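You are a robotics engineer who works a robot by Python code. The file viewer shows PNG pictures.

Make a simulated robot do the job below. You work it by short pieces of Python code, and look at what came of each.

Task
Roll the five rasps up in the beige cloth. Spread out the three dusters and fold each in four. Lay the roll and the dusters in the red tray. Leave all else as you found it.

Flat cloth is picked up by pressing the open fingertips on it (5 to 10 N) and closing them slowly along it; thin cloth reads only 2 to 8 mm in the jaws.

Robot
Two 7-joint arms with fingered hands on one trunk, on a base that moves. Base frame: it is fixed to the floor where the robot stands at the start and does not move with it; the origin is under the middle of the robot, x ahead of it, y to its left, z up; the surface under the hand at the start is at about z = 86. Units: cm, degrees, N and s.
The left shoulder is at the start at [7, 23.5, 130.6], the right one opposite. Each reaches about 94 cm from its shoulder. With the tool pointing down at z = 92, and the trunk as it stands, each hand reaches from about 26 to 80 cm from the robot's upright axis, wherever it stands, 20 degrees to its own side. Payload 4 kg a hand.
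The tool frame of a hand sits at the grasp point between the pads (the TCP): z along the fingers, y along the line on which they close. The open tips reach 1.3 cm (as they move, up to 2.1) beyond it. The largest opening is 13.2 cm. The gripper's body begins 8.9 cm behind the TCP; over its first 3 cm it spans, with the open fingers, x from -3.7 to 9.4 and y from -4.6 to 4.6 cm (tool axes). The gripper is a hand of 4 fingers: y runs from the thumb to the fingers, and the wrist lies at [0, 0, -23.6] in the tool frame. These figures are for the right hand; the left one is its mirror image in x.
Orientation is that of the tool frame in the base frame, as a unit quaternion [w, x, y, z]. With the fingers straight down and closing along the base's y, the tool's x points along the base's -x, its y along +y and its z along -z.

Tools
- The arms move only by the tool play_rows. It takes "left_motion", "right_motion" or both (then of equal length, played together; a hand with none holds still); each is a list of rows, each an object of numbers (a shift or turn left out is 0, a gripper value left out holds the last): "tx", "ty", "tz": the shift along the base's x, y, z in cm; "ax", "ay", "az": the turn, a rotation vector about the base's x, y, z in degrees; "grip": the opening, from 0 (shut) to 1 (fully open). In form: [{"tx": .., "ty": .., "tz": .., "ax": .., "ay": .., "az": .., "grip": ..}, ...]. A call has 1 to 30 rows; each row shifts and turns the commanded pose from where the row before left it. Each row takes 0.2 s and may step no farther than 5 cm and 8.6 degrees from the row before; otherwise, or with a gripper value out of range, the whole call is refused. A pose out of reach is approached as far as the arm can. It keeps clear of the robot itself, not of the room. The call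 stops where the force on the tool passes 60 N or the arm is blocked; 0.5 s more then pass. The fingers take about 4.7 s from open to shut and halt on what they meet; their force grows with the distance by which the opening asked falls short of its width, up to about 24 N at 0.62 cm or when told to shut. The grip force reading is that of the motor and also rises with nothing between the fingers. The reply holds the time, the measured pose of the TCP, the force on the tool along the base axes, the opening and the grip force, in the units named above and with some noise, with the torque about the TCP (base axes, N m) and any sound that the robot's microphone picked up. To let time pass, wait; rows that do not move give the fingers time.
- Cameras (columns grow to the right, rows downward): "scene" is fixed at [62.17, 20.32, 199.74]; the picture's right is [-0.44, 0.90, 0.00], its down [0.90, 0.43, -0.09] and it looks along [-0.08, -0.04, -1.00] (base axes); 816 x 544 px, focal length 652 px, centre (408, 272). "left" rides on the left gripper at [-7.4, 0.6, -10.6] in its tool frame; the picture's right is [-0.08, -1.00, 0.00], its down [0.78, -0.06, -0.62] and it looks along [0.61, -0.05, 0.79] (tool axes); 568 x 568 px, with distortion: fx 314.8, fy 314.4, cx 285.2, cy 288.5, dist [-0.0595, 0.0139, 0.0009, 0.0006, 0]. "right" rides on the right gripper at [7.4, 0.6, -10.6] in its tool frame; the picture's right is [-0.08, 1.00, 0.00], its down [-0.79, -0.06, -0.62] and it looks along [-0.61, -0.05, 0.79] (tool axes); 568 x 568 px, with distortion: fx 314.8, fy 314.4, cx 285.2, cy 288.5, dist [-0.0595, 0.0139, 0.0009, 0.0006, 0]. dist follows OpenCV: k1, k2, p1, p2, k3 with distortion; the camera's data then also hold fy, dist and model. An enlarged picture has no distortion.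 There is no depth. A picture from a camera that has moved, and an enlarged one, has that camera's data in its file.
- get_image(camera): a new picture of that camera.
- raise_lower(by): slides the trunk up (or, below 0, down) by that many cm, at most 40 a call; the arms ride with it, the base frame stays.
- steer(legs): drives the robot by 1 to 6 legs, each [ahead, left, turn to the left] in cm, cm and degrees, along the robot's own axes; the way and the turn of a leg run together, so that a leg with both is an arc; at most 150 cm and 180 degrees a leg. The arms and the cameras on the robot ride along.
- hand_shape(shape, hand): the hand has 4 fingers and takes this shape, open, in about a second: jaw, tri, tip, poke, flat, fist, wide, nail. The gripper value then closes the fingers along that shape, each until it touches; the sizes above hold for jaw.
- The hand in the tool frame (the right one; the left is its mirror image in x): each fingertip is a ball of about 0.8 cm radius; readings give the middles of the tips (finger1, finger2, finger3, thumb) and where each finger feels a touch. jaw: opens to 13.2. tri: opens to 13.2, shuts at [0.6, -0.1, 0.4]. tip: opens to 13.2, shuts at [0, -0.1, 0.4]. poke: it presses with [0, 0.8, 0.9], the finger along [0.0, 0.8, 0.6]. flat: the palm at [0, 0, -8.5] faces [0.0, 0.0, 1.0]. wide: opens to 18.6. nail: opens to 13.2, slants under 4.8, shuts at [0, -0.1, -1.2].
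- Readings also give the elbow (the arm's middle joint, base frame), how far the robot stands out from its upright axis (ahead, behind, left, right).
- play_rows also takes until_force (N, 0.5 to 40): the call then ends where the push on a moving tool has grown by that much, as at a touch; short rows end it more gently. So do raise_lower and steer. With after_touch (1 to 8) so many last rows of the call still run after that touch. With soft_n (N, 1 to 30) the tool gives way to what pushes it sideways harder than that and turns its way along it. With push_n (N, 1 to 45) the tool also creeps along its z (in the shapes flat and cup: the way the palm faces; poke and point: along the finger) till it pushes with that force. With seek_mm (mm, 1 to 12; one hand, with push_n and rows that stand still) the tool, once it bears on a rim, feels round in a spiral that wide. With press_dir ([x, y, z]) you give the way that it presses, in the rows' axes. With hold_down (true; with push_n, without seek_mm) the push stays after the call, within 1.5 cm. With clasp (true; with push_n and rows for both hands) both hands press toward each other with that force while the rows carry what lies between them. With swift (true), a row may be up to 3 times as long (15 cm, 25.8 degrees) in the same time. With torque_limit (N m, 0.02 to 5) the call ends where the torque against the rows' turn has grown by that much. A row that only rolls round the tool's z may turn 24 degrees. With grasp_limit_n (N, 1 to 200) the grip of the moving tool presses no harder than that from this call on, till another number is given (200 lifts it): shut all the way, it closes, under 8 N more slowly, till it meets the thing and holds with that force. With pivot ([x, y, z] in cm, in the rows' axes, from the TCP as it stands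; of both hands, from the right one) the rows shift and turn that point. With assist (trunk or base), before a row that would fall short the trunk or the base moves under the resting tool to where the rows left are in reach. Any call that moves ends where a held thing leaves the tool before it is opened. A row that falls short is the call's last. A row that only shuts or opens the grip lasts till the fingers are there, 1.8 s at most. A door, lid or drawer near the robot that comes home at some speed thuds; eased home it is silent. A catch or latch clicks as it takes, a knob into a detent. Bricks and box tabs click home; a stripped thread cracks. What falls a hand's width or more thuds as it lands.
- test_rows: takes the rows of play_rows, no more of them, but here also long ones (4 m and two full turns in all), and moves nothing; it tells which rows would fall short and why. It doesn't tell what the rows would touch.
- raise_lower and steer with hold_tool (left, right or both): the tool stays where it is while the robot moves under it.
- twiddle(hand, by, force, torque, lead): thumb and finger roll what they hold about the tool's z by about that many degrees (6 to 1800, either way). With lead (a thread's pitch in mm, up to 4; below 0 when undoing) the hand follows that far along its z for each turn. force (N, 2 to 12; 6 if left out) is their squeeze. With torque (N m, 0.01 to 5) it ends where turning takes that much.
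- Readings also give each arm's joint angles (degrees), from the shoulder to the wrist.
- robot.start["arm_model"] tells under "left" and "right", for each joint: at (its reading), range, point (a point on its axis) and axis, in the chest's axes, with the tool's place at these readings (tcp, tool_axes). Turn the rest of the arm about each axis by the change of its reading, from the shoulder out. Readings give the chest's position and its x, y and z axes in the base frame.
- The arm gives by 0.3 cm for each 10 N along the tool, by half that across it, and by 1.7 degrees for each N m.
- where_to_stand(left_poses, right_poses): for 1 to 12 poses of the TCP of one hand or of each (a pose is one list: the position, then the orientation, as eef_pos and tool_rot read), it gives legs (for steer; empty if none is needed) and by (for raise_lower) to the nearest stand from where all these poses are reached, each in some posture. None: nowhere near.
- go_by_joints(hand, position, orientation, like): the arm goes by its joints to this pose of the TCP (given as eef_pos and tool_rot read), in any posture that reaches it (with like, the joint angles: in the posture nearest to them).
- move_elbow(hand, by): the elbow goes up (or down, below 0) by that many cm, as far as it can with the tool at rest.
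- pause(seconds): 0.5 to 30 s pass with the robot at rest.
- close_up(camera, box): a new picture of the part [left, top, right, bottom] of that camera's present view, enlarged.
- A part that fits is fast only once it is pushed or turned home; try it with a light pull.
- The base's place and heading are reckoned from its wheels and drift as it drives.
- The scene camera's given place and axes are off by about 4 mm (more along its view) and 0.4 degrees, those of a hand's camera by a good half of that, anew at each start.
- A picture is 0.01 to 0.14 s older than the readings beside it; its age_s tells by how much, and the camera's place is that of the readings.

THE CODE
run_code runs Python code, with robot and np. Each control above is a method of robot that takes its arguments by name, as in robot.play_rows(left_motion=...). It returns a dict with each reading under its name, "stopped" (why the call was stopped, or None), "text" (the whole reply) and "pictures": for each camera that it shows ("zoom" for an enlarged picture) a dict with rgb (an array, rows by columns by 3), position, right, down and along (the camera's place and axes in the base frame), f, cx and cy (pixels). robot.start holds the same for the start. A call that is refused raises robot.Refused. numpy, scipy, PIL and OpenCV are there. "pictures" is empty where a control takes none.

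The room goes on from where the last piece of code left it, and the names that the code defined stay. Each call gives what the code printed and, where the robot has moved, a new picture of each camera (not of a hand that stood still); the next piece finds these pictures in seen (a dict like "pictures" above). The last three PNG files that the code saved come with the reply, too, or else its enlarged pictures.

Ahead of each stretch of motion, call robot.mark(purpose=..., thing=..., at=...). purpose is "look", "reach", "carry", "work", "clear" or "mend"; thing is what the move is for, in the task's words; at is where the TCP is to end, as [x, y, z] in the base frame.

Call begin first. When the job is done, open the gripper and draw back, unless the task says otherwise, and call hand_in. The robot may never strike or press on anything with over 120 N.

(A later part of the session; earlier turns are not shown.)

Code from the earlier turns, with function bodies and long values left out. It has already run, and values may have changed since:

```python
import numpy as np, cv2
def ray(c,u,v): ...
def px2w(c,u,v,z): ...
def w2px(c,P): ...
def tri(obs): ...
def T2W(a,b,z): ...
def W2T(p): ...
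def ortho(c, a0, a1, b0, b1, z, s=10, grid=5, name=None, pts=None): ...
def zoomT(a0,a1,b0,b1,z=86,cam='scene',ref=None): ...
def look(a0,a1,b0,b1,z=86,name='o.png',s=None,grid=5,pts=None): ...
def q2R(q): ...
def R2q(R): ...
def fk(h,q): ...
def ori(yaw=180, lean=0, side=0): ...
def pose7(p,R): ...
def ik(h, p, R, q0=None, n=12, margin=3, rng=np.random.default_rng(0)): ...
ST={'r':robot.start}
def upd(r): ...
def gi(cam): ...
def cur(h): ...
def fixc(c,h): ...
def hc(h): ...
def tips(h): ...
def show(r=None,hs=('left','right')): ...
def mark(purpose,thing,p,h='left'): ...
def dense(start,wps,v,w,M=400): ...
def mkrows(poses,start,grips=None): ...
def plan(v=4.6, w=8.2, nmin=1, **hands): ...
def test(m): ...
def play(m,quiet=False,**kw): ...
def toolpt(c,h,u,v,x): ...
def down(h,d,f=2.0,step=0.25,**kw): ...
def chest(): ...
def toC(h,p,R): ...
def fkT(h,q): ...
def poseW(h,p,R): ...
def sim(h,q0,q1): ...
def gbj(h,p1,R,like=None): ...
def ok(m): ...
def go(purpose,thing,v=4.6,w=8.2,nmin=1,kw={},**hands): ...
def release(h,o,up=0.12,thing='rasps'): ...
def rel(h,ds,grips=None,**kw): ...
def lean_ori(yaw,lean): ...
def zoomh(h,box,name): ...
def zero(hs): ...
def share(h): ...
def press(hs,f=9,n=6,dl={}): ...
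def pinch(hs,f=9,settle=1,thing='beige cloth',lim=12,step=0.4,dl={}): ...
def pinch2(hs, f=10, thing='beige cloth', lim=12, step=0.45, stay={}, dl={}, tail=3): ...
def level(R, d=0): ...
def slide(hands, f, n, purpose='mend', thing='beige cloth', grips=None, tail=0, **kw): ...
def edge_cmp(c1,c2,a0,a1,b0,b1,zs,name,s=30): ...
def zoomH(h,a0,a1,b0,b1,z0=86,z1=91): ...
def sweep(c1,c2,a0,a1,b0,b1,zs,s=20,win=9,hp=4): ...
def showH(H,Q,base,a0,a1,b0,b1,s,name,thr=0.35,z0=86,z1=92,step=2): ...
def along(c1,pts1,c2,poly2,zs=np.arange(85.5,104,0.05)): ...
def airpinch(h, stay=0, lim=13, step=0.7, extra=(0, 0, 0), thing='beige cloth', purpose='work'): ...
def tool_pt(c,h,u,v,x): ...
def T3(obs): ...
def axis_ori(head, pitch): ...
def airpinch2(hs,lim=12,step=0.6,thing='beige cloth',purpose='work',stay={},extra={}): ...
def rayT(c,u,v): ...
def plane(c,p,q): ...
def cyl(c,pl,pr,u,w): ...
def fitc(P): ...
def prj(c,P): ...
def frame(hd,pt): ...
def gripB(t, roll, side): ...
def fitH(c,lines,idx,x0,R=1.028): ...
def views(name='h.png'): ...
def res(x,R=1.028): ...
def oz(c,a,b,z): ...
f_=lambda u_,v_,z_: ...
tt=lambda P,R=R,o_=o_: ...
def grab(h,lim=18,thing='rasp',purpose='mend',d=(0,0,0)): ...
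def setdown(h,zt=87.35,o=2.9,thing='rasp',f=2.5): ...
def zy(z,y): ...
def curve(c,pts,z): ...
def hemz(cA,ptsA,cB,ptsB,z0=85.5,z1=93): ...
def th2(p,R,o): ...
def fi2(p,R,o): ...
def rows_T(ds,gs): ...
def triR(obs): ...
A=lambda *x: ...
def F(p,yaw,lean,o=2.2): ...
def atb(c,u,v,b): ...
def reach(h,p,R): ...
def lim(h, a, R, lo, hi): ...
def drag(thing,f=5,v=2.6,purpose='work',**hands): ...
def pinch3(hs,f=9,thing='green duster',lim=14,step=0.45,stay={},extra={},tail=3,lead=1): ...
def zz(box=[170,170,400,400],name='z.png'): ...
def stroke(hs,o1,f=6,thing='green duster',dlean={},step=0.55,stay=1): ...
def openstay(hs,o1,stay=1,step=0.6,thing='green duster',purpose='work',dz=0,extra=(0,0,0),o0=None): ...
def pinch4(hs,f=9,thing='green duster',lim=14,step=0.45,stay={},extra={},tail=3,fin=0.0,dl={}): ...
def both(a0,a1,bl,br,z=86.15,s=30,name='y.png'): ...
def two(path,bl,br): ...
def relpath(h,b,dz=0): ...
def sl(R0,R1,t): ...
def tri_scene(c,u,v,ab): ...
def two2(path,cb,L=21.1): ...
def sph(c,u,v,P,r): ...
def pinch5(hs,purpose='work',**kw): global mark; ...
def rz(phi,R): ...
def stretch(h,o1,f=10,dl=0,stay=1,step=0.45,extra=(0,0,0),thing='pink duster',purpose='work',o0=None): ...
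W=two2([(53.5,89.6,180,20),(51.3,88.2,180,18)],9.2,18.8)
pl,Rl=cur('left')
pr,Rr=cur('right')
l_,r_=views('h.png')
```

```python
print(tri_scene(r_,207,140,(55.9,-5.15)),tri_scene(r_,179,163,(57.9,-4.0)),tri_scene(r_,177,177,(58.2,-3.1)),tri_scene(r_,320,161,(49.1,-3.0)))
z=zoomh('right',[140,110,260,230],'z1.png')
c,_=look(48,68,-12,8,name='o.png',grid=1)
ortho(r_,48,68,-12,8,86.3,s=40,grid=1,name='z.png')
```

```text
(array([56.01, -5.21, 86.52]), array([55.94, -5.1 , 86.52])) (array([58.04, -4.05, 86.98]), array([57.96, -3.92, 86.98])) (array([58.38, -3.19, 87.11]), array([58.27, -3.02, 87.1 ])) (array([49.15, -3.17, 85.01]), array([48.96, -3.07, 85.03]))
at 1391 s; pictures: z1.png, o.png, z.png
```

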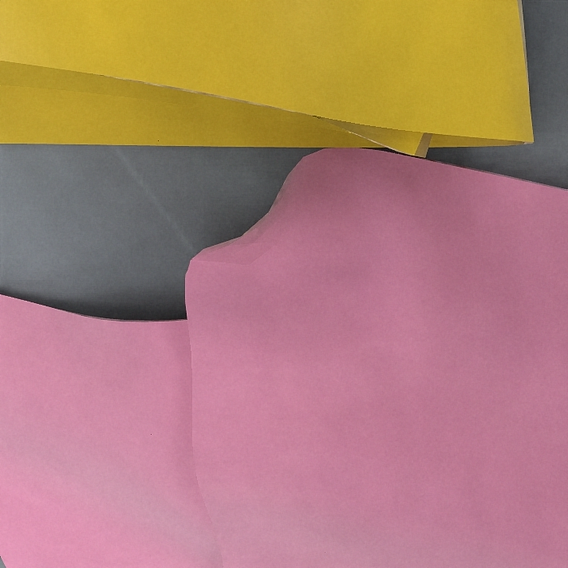

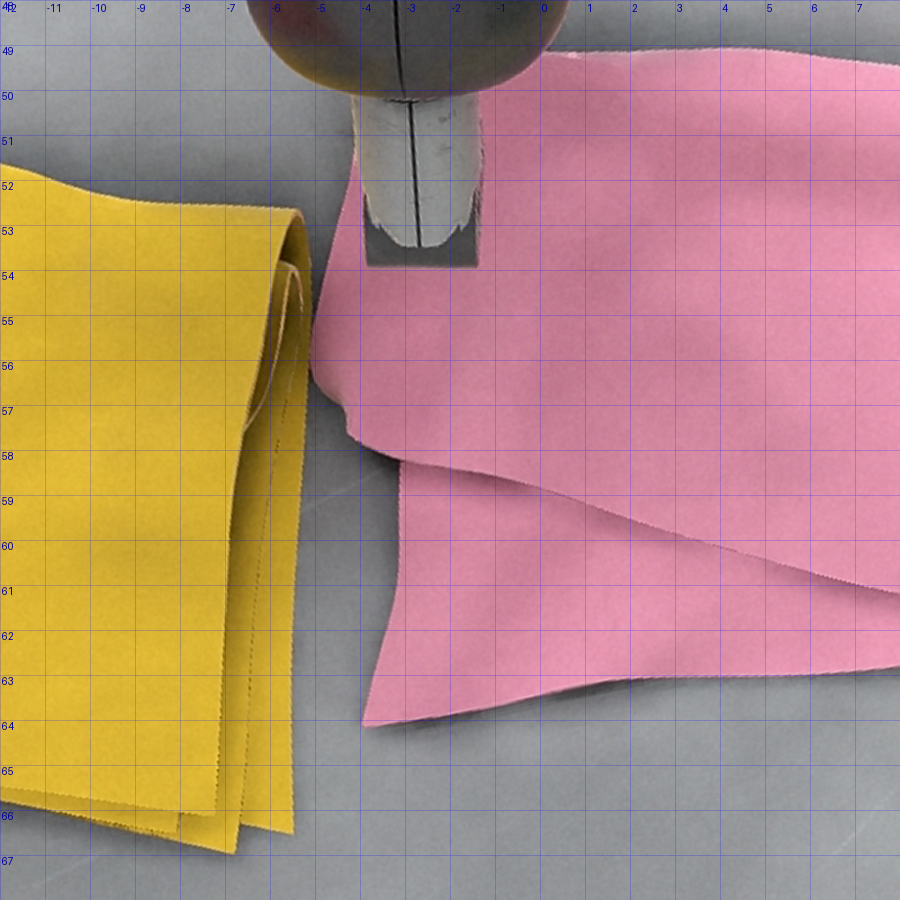

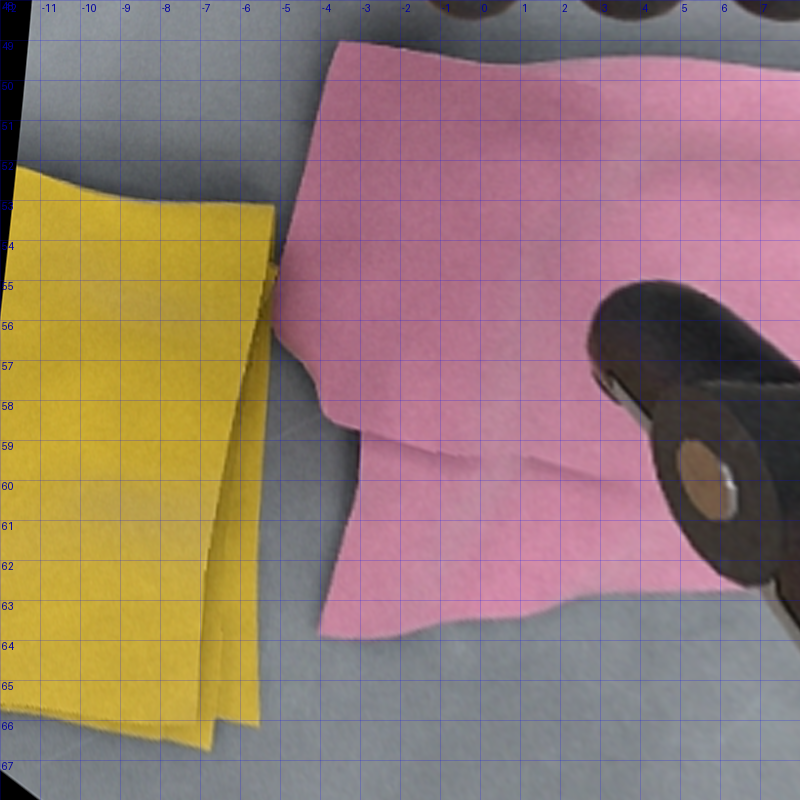

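```python
R=ori(172,-22,-8);o=3.6
P=th2(A(55.7,-4.2,88.3),R,o)
r=go('mend','pink duster',v=3,w=7,right=[(P+A(0,0,3),R,o),(P,R,o)])
print(tips('right'));zero(['right'])
r_=hc('right');ortho(r_,48,66,-12,6,86.4,s=45,grid=1,name='z.png',pts=[t[:2] for t in tips('right')])
z=zoomh('right',[150,160,350,360],'z1.png')
```

```text
t 1393.4 stopped None chest [ 13.09  10.94 130.54]
  right T [53.29 -3.65 89.6 ] y [-0.92  0.16  0.35] z [-0.38 -0.14 -0.92] F [-0.58 -0.27  1.1 ] open 3.49 gf 0.0 q [  98.   17. -122.   99.  -72.   23.   -4.]
  >> right joints allow a turn about the tool's z of: [180.0, -180.0]
[[50.47 -5.52 90.46]
 [50.66 -3.29 90.06]
 [50.89 -0.99 89.56]
 [55.66 -4.11 88.21]]
at 1393 s; pictures: scene, right, z.png, z1.png
```

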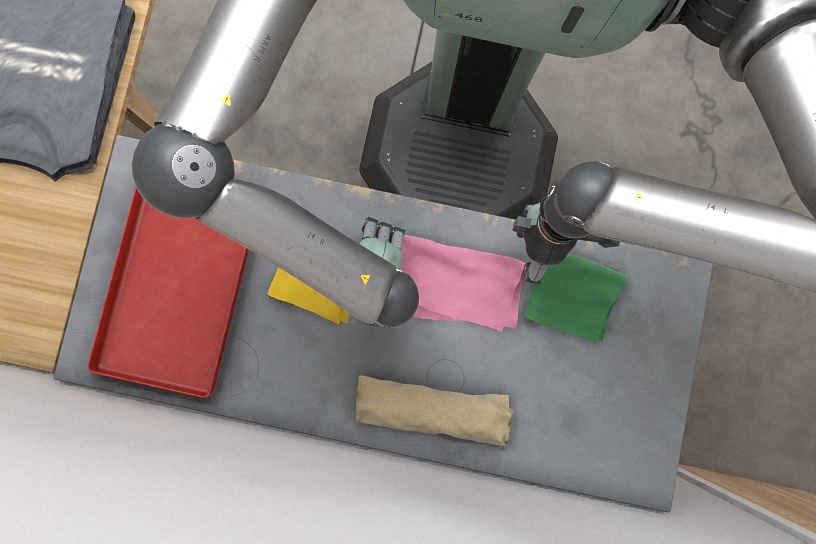

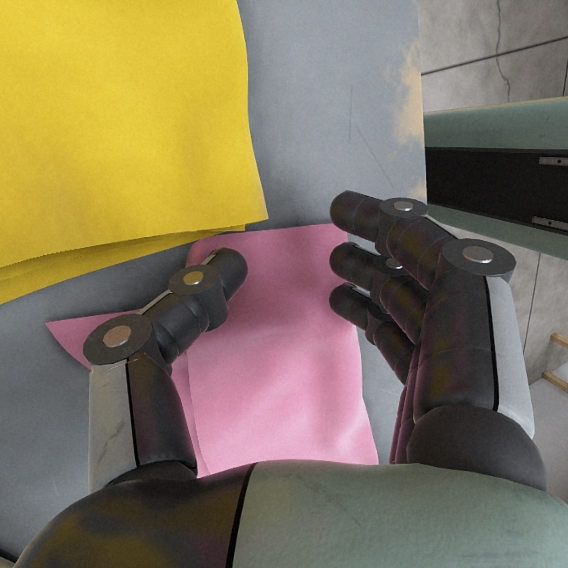

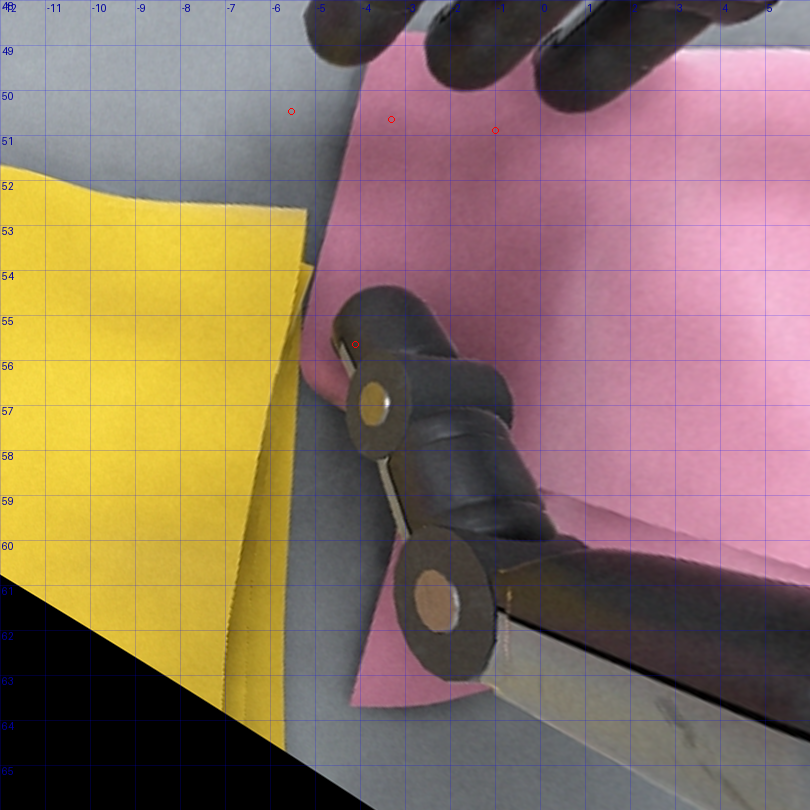

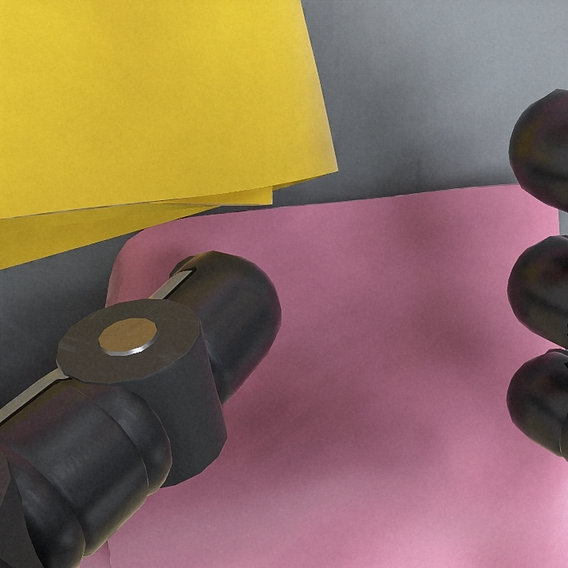

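```python
mark('mend','pink duster',cur('right')[0]+A(0,-0.2,-1),'right')
r=rel('right',[(0.05,-0.15,-0.5),(0.05,-0.05,-0.4)])
r=press(['right'],7,5);print(tips('right'))
p,R=cur('right');y0=np.degrees(np.arctan2(R[1,1],R[0,1]))%360
r=drag('pink duster',f=7,v=0.9,purpose='mend',right=[(p[0]+5.3,p[1]+0.15,y0)]);print(tips('right'))
l_,r_=views('h.png')
c,_=look(42,72,-12,32,name='o.png')
```

```text
t 1394.0 stopped None chest [ 13.09  10.94 130.52]
  right T [53.36 -3.89 88.67] y [-0.92  0.17  0.35] z [-0.38 -0.14 -0.92] F [-0.39  0.09  1.  ] open 3.49 gf 0.0 q [  97.   17. -123.   98.  -71.   23.   -5.]
  >> right joints allow a turn about the tool's z of: [180.0, -180.0]
right thumb share,F,x (1.16, 5.8, -0.3) z 88.34 tips z [0.53 0.52 0.57 0.32] [0.11, -0.35, 0.02] None
[[50.42 -5.75 89.18]
 [50.61 -3.53 88.78]
 [50.84 -1.22 88.28]
 [55.6  -4.37 87.11]]
t 1397.5 stopped None chest [ 12.82  11.01 130.54]
  right T [58.03 -3.81 88.12] y [-0.92  0.17  0.35] z [-0.37 -0.14 -0.92] F [-6.62 -0.15 19.6 ] open 3.38 gf 0.0 q [  96.   12. -125.   85.  -72.   27.  -13.]
  >> right_touch: [-, -, -, [-0.66, -2.54, 1.26]] | right joints allow a turn about the tool's z of: [190.0, -170.0]
[[55.21 -5.67 88.97]
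 [55.4  -3.45 88.56]
 [55.64 -1.14 88.06]
 [60.03 -4.25 87.12]]
at 1398 s; pictures: scene, right, h.png, o.png
```

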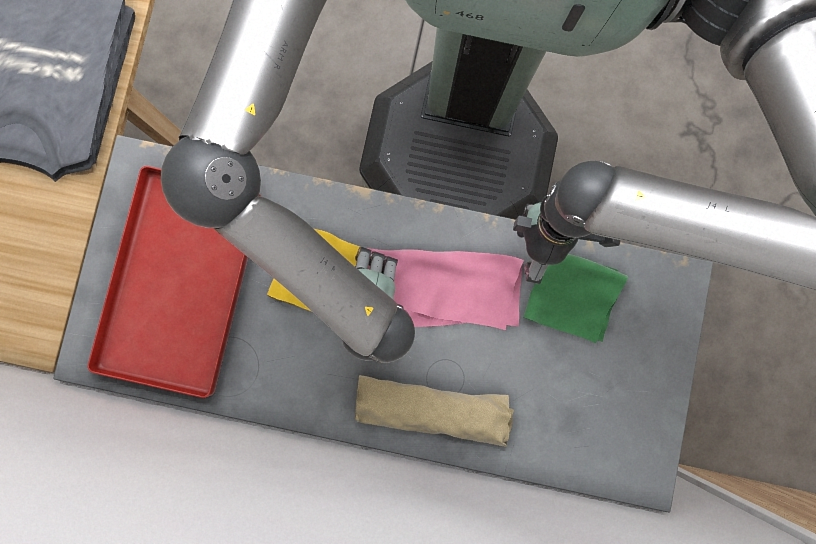

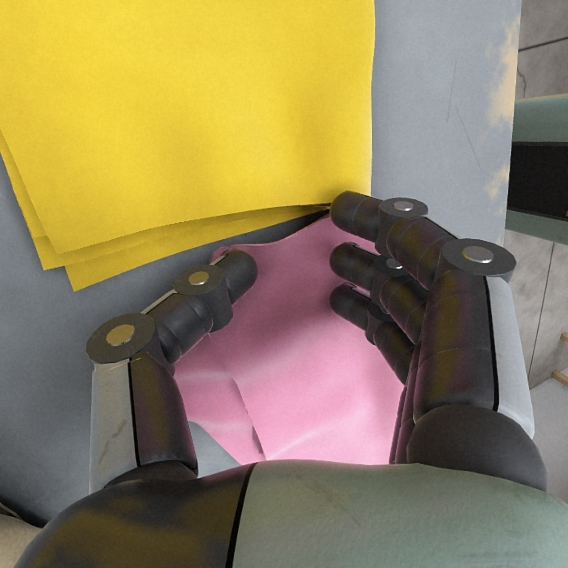

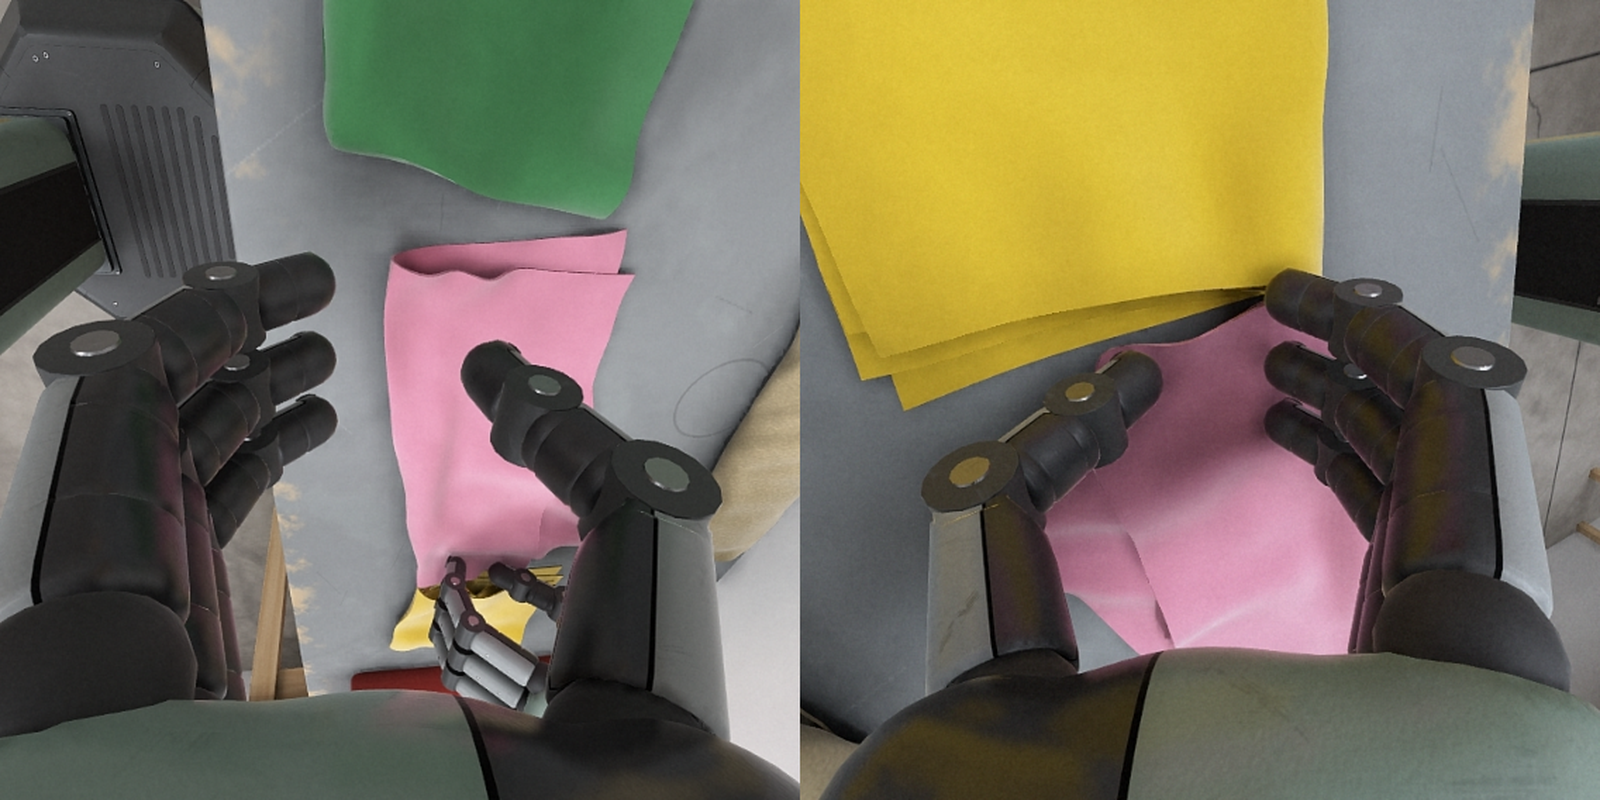

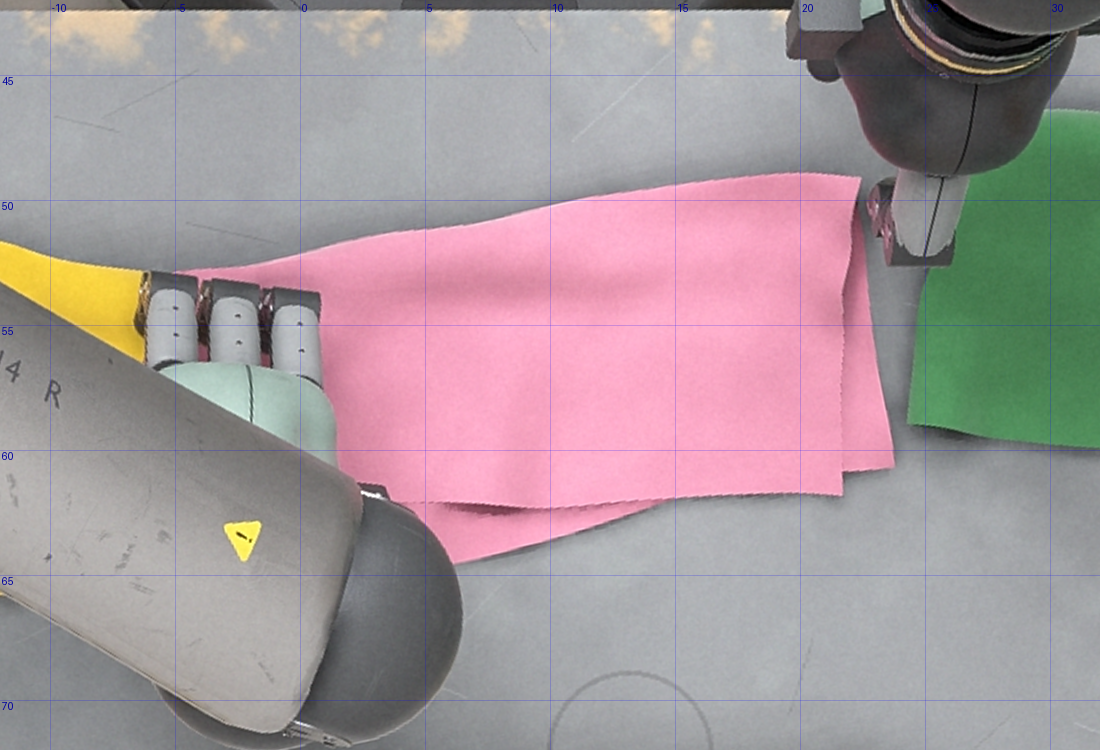

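```python
z=zoomh('right',[90,200,330,440],'z1.png')
zl=zoomh('left',[280,350,420,490],'z2.png')
ortho(r_,50,72,-12,12,86.3,s=40,grid=1,name='z.png',pts=[t[:2] for t in tips('right')])
```

```text
at 1398 s; pictures: z1.png, z2.png, z.png
```

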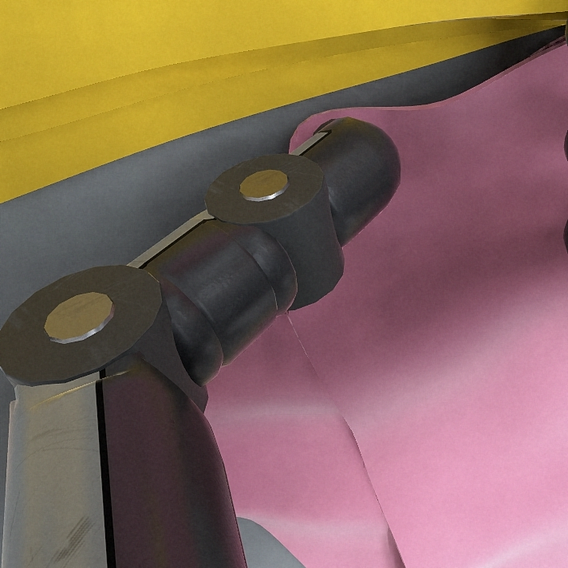

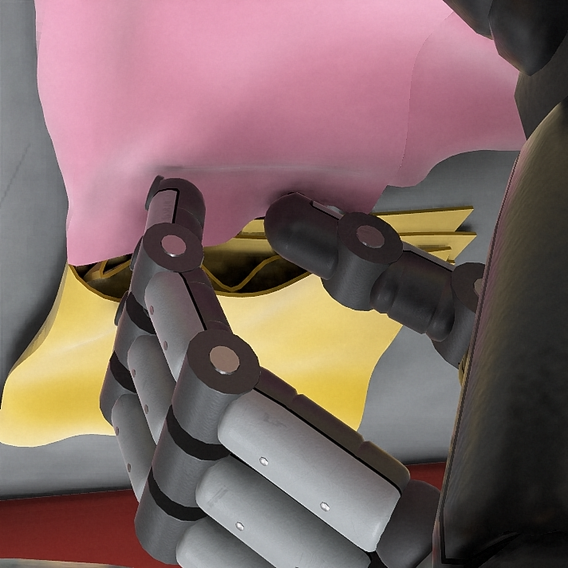

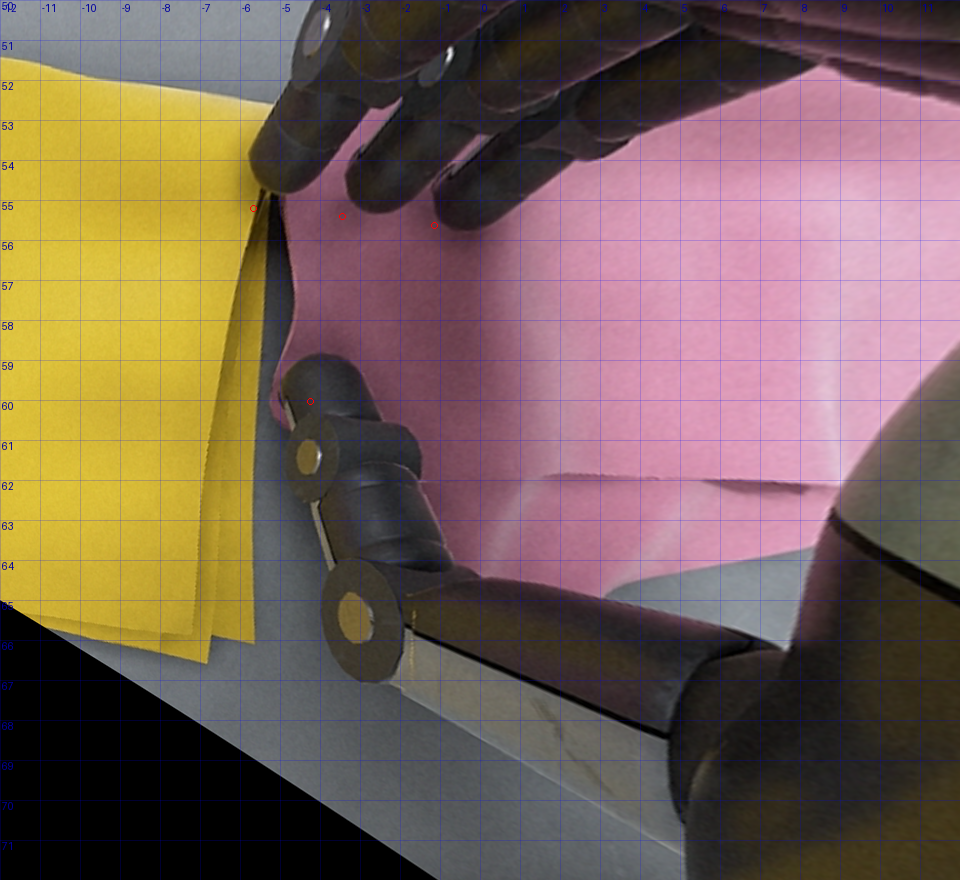

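```python
p,R=cur('right')
r=go('mend','pink duster',v=2.5,w=7,right=[(p+A(-0.2,0,1.6),R,4.0),(A(59.5,-3.0,93.5),ori(174,2,0),4.4)])
r_=hc('right');ortho(r_,48,72,-12,12,86.3,s=38,grid=1,name='z.png',pts=[t[:2] for t in tips('right')])
zl=zoomh('left',[250,340,420,510],'z2.png')
c,_=look(42,72,-12,32,name='o.png')
```

```text
t 1399.6 stopped None chest [ 13.08  10.93 130.53]
  right T [59.7  -3.08 92.94] y [-0.99  0.1  -0.03] z [ 0.03  0.01 -1.  ] F [-0.7  -0.34  0.3 ] open 4.35 gf 0.0 q [ 104.   28. -119.  113.  -64.    1.   -1.]
  >> right joints allow a turn about the tool's z of: [170.0, -180.0]
at 1400 s; pictures: scene, right, z.png, z2.png, o.png
```

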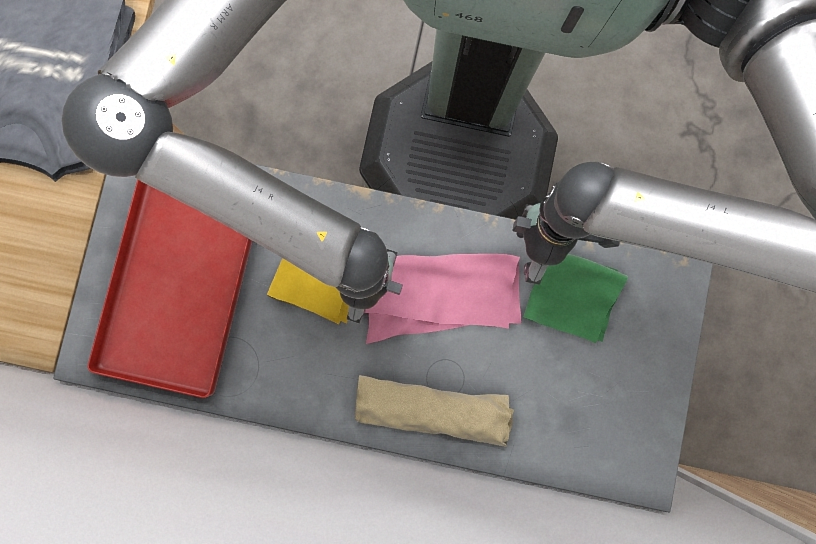

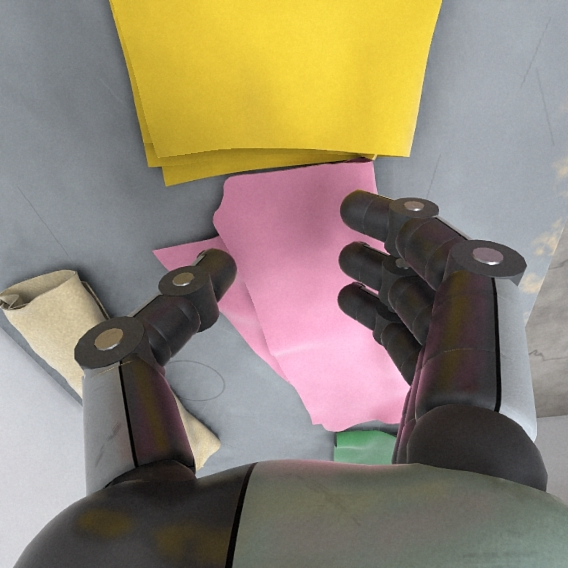

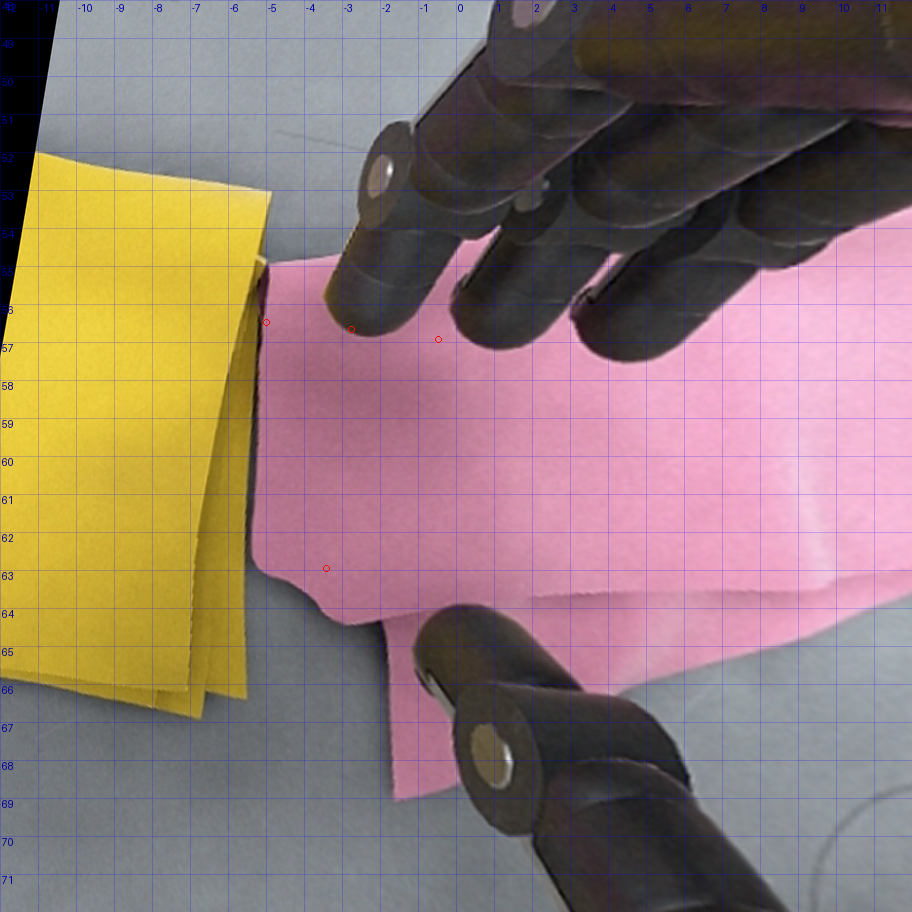

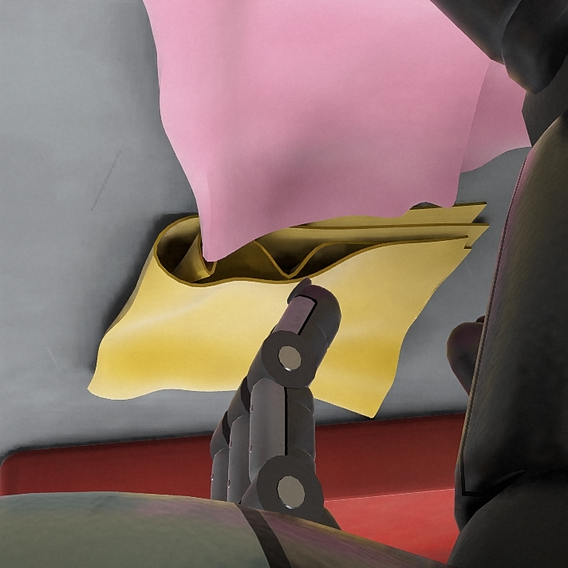

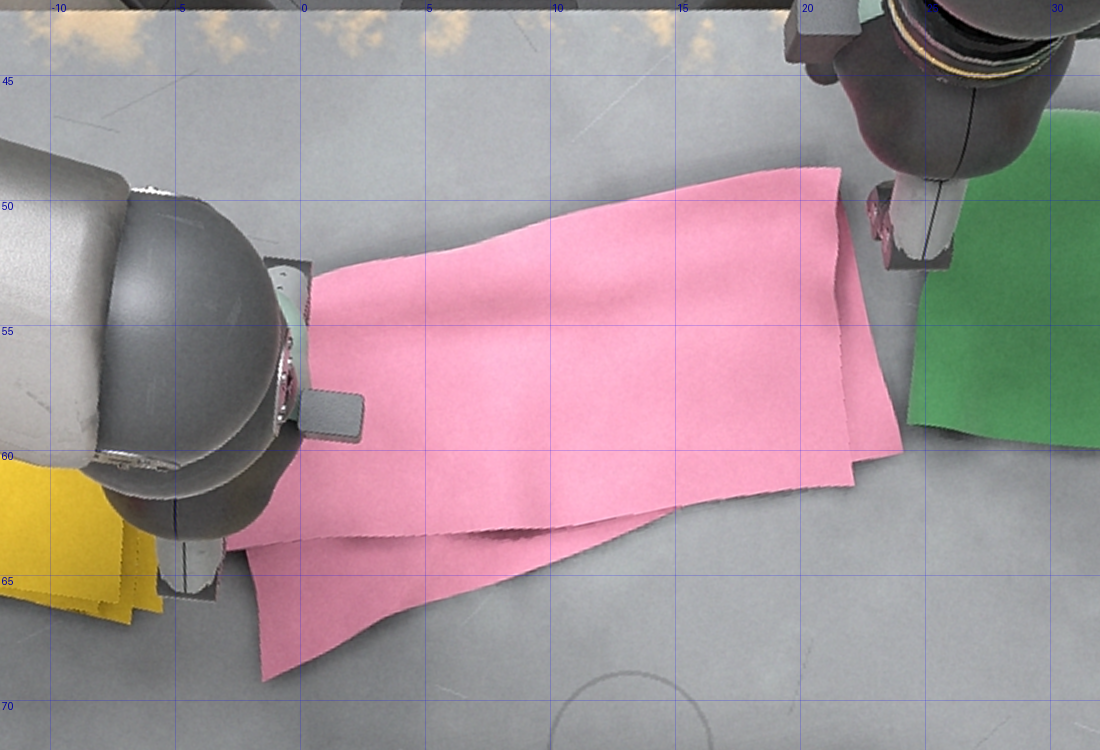

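```python
R=rz(-20,ori(180,0.8));o=4.0
P=fi2(A(60.7,-1.45,0),R,o);P[2]=87.9
r=go('mend','pink duster',v=2.5,w=6,right=[(P+A(0,0,2),R,o),(P,R,o)])
zero(['right']);r=press(['right'],5,5);print(tips('right'))
r_=hc('right');ortho(r_,54,72,-10,8,86.4,s=45,grid=1,name='z.png',pts=[t[:2] for t in tips('right')])
z=zoomh('right',[170,160,390,380],'z1.png')
```

```text
t 1401.2 stopped None chest [ 13.1   10.93 130.56]
  right T [63.34 -2.37 87.83] y [-0.94  0.34 -0.01] z [ 0.01 -0.01 -1.  ] F [-0.51 -0.39  0.8 ] open 4.11 gf 0.0 q [  97.   23. -120.  100.  -62.    1.    6.]
  >> right joints allow a turn about the tool's z of: [170.0, -190.0]
right thumb share,F,x (-0.06, 4.2, 1.6) z 87.63000000000001 tips z [0.44 0.55 0.51 0.28] [0.04, 0.06, 0.02] None
[[59.92 -3.64 87.16]
 [60.69 -1.43 87.04]
 [61.44  0.66 87.08]
 [66.17 -3.36 87.39]]
at 1403 s; pictures: scene, right, z.png, z1.png
```

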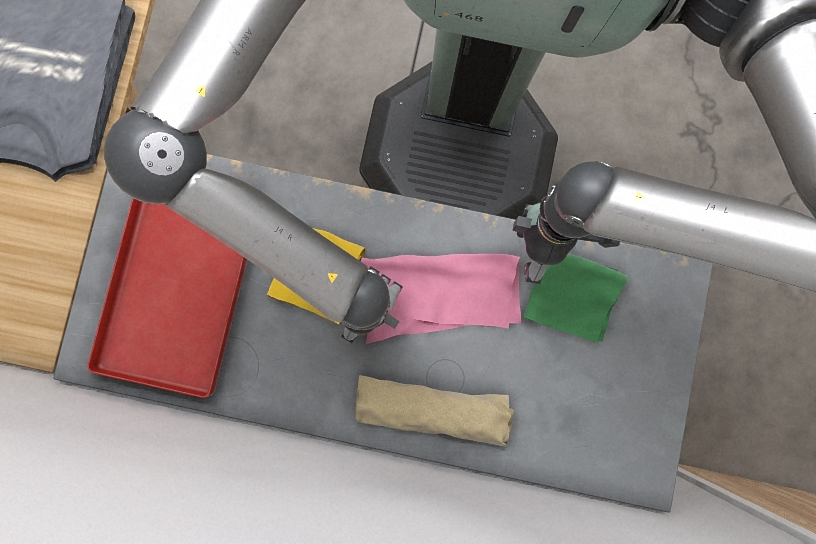

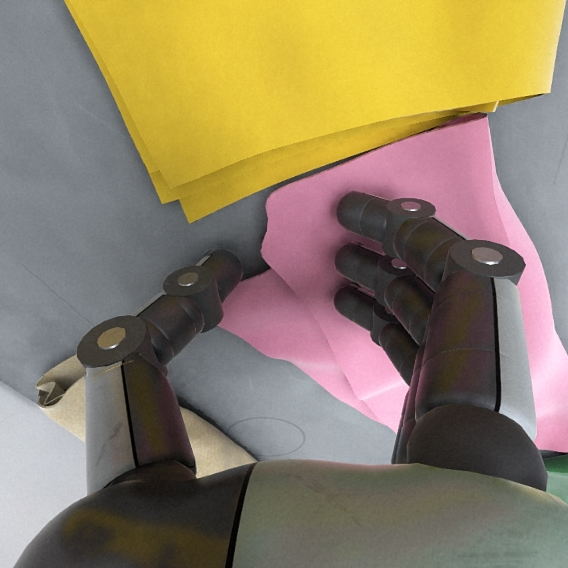

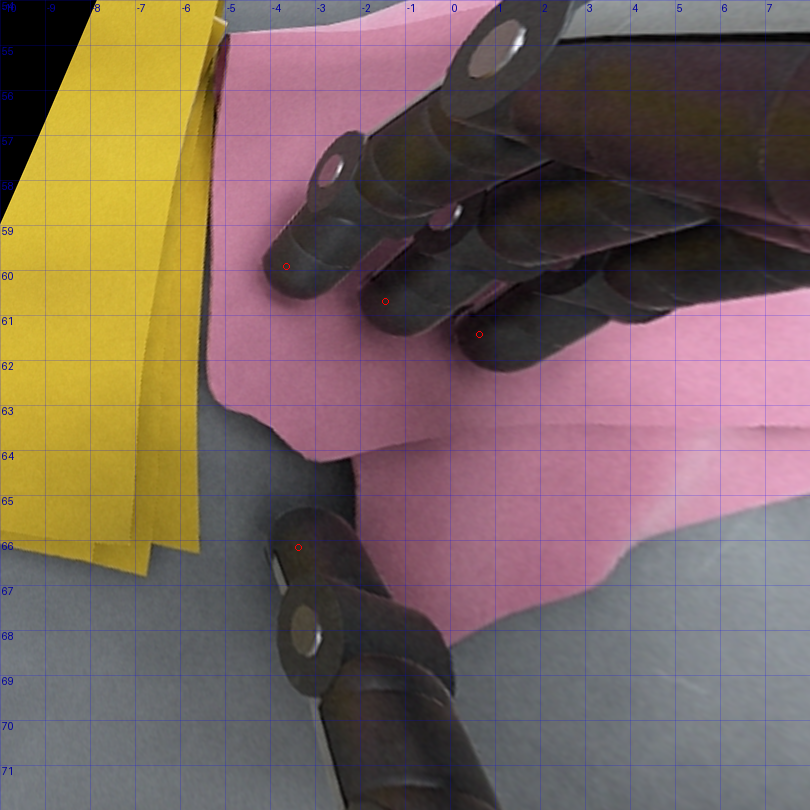

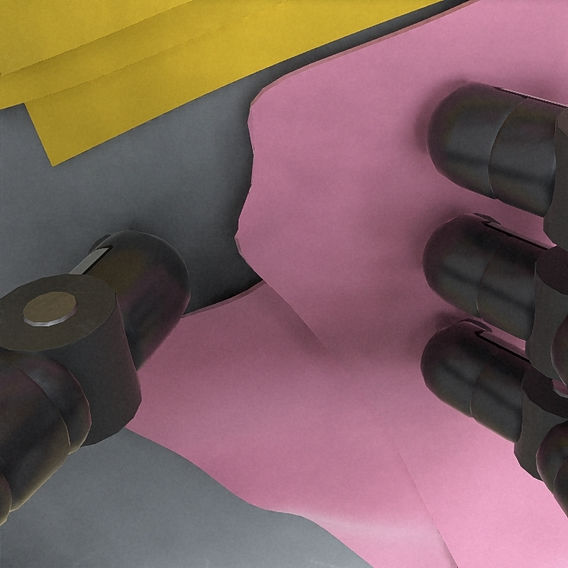

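```python
R=q2R(ST['r']['right_tool_rot']);u=R[:,1]/2;u[2]=0
g=[4.0,3.6,3.2,2.8,2.4,2.0]
rows=[dict(tx=float(u[0]*(g[i-1]-g[i])),ty=float(u[1]*(g[i-1]-g[i])),grip=g[i]/13.2) for i in range(1,len(g))]+[{'tz':0}]
mark('mend','pink duster',cur('right')[0],'right')
r=upd(robot.play_rows(right_motion=rows,push_n=5,grasp_limit_n=8));show(r,['right']);print(tips('right'))
z=zoomh('right',[170,160,390,380],'z1.png');zl=zoomh('left',[300,340,440,480],'z2.png')
```

```text
t 1404.3 stopped None chest [ 13.02  10.94 130.55]
  right T [62.31 -2.08 87.53] y [-0.94  0.34 -0.01] z [ 0.01 -0.01 -1.  ] F [-1.29  0.21  3.3 ] open 2.12 gf 7.9 q [  97.   23. -120.  101.  -62.   -0.    7.]
  >> right joints allow a turn about the tool's z of: [170.0, -190.0]
[[60.07 -3.66 87.13]
 [60.67 -1.56 87.12]
 [61.65  0.65 87.07]
 [63.73 -2.57 87.4 ]]
at 1405 s; pictures: scene, right, z1.png, z2.png
```

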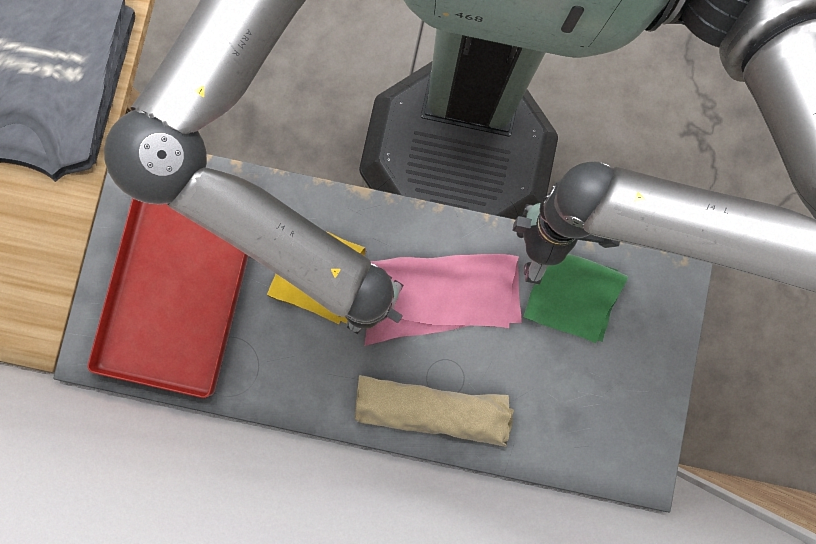

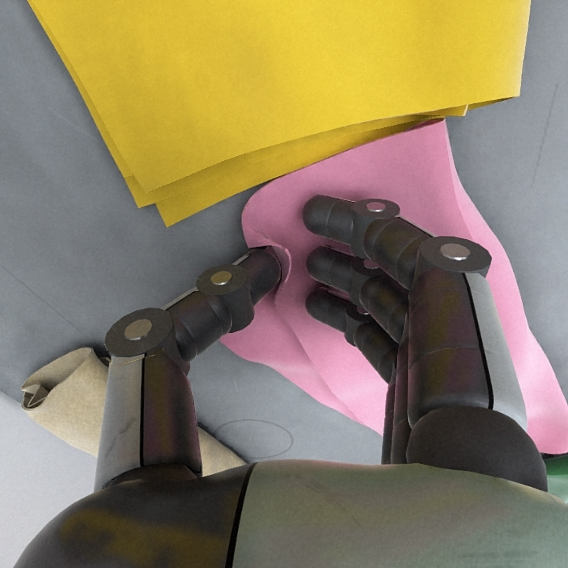

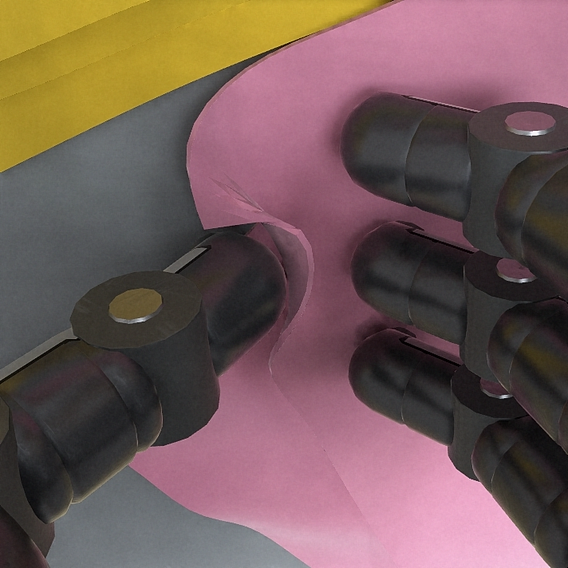

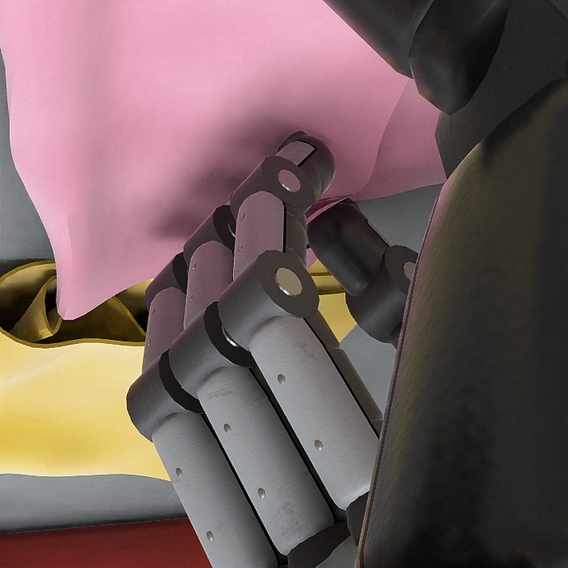

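```python
r=pinch5(['right'],purpose='mend',f=4,thing='pink duster',lim=10,stay={'right':-1})
z=zoomh('right',[170,160,390,380],'z1.png')
mark('mend','pink duster',cur('right')[0]+A(0.8,0,3),'right')
r=rel('right',[(0,0,0.3),(0.1,0,0.5),(0.2,0,0.8),(0.3,0,0.8),(0.3,0,0.6)])
z=zoomh('right',[130,130,410,410],'z2.png')
c,_=look(42,72,-12,32,name='o.png')
```

```text
t 1406.3 stopped None chest [ 13.01  10.94 130.55]
  right T [61.45 -1.74 87.65] y [-0.94  0.34 -0.01] z [ 0.01 -0.   -1.  ] F [-1.97  0.37  5.4 ] open 0.0 gf 9.4 q [  97.   23. -120.  103.  -62.   -1.    9.]
  >> left_mean force: [-0.29, -0.14, 0.06] | right_mean force: [-0.71, -0.16, 5.59] | right joints allow a turn about the tool's z of: [170.0, -190.0]
right [[2.33, 0.2, 0.67], [-0.1, 0.7, 0.58], [-2.32, 0.24, 0.62], [-0.01, -1.17, 0.42]]
t 1407.9 stopped None chest [ 13.09  10.93 130.56]
  right T [62.39 -1.8  90.56] y [-0.94  0.34 -0.01] z [ 0.01 -0.01 -1.  ] F [-0.77 -0.22  0.4 ] open 0.0 gf 10.2 q [  99.   24. -118.  104.  -64.    2.    9.]
  >> right joints allow a turn about the tool's z of: [170.0, -190.0]
at 1408 s; pictures: scene, right, z1.png, z2.png, o.png
```

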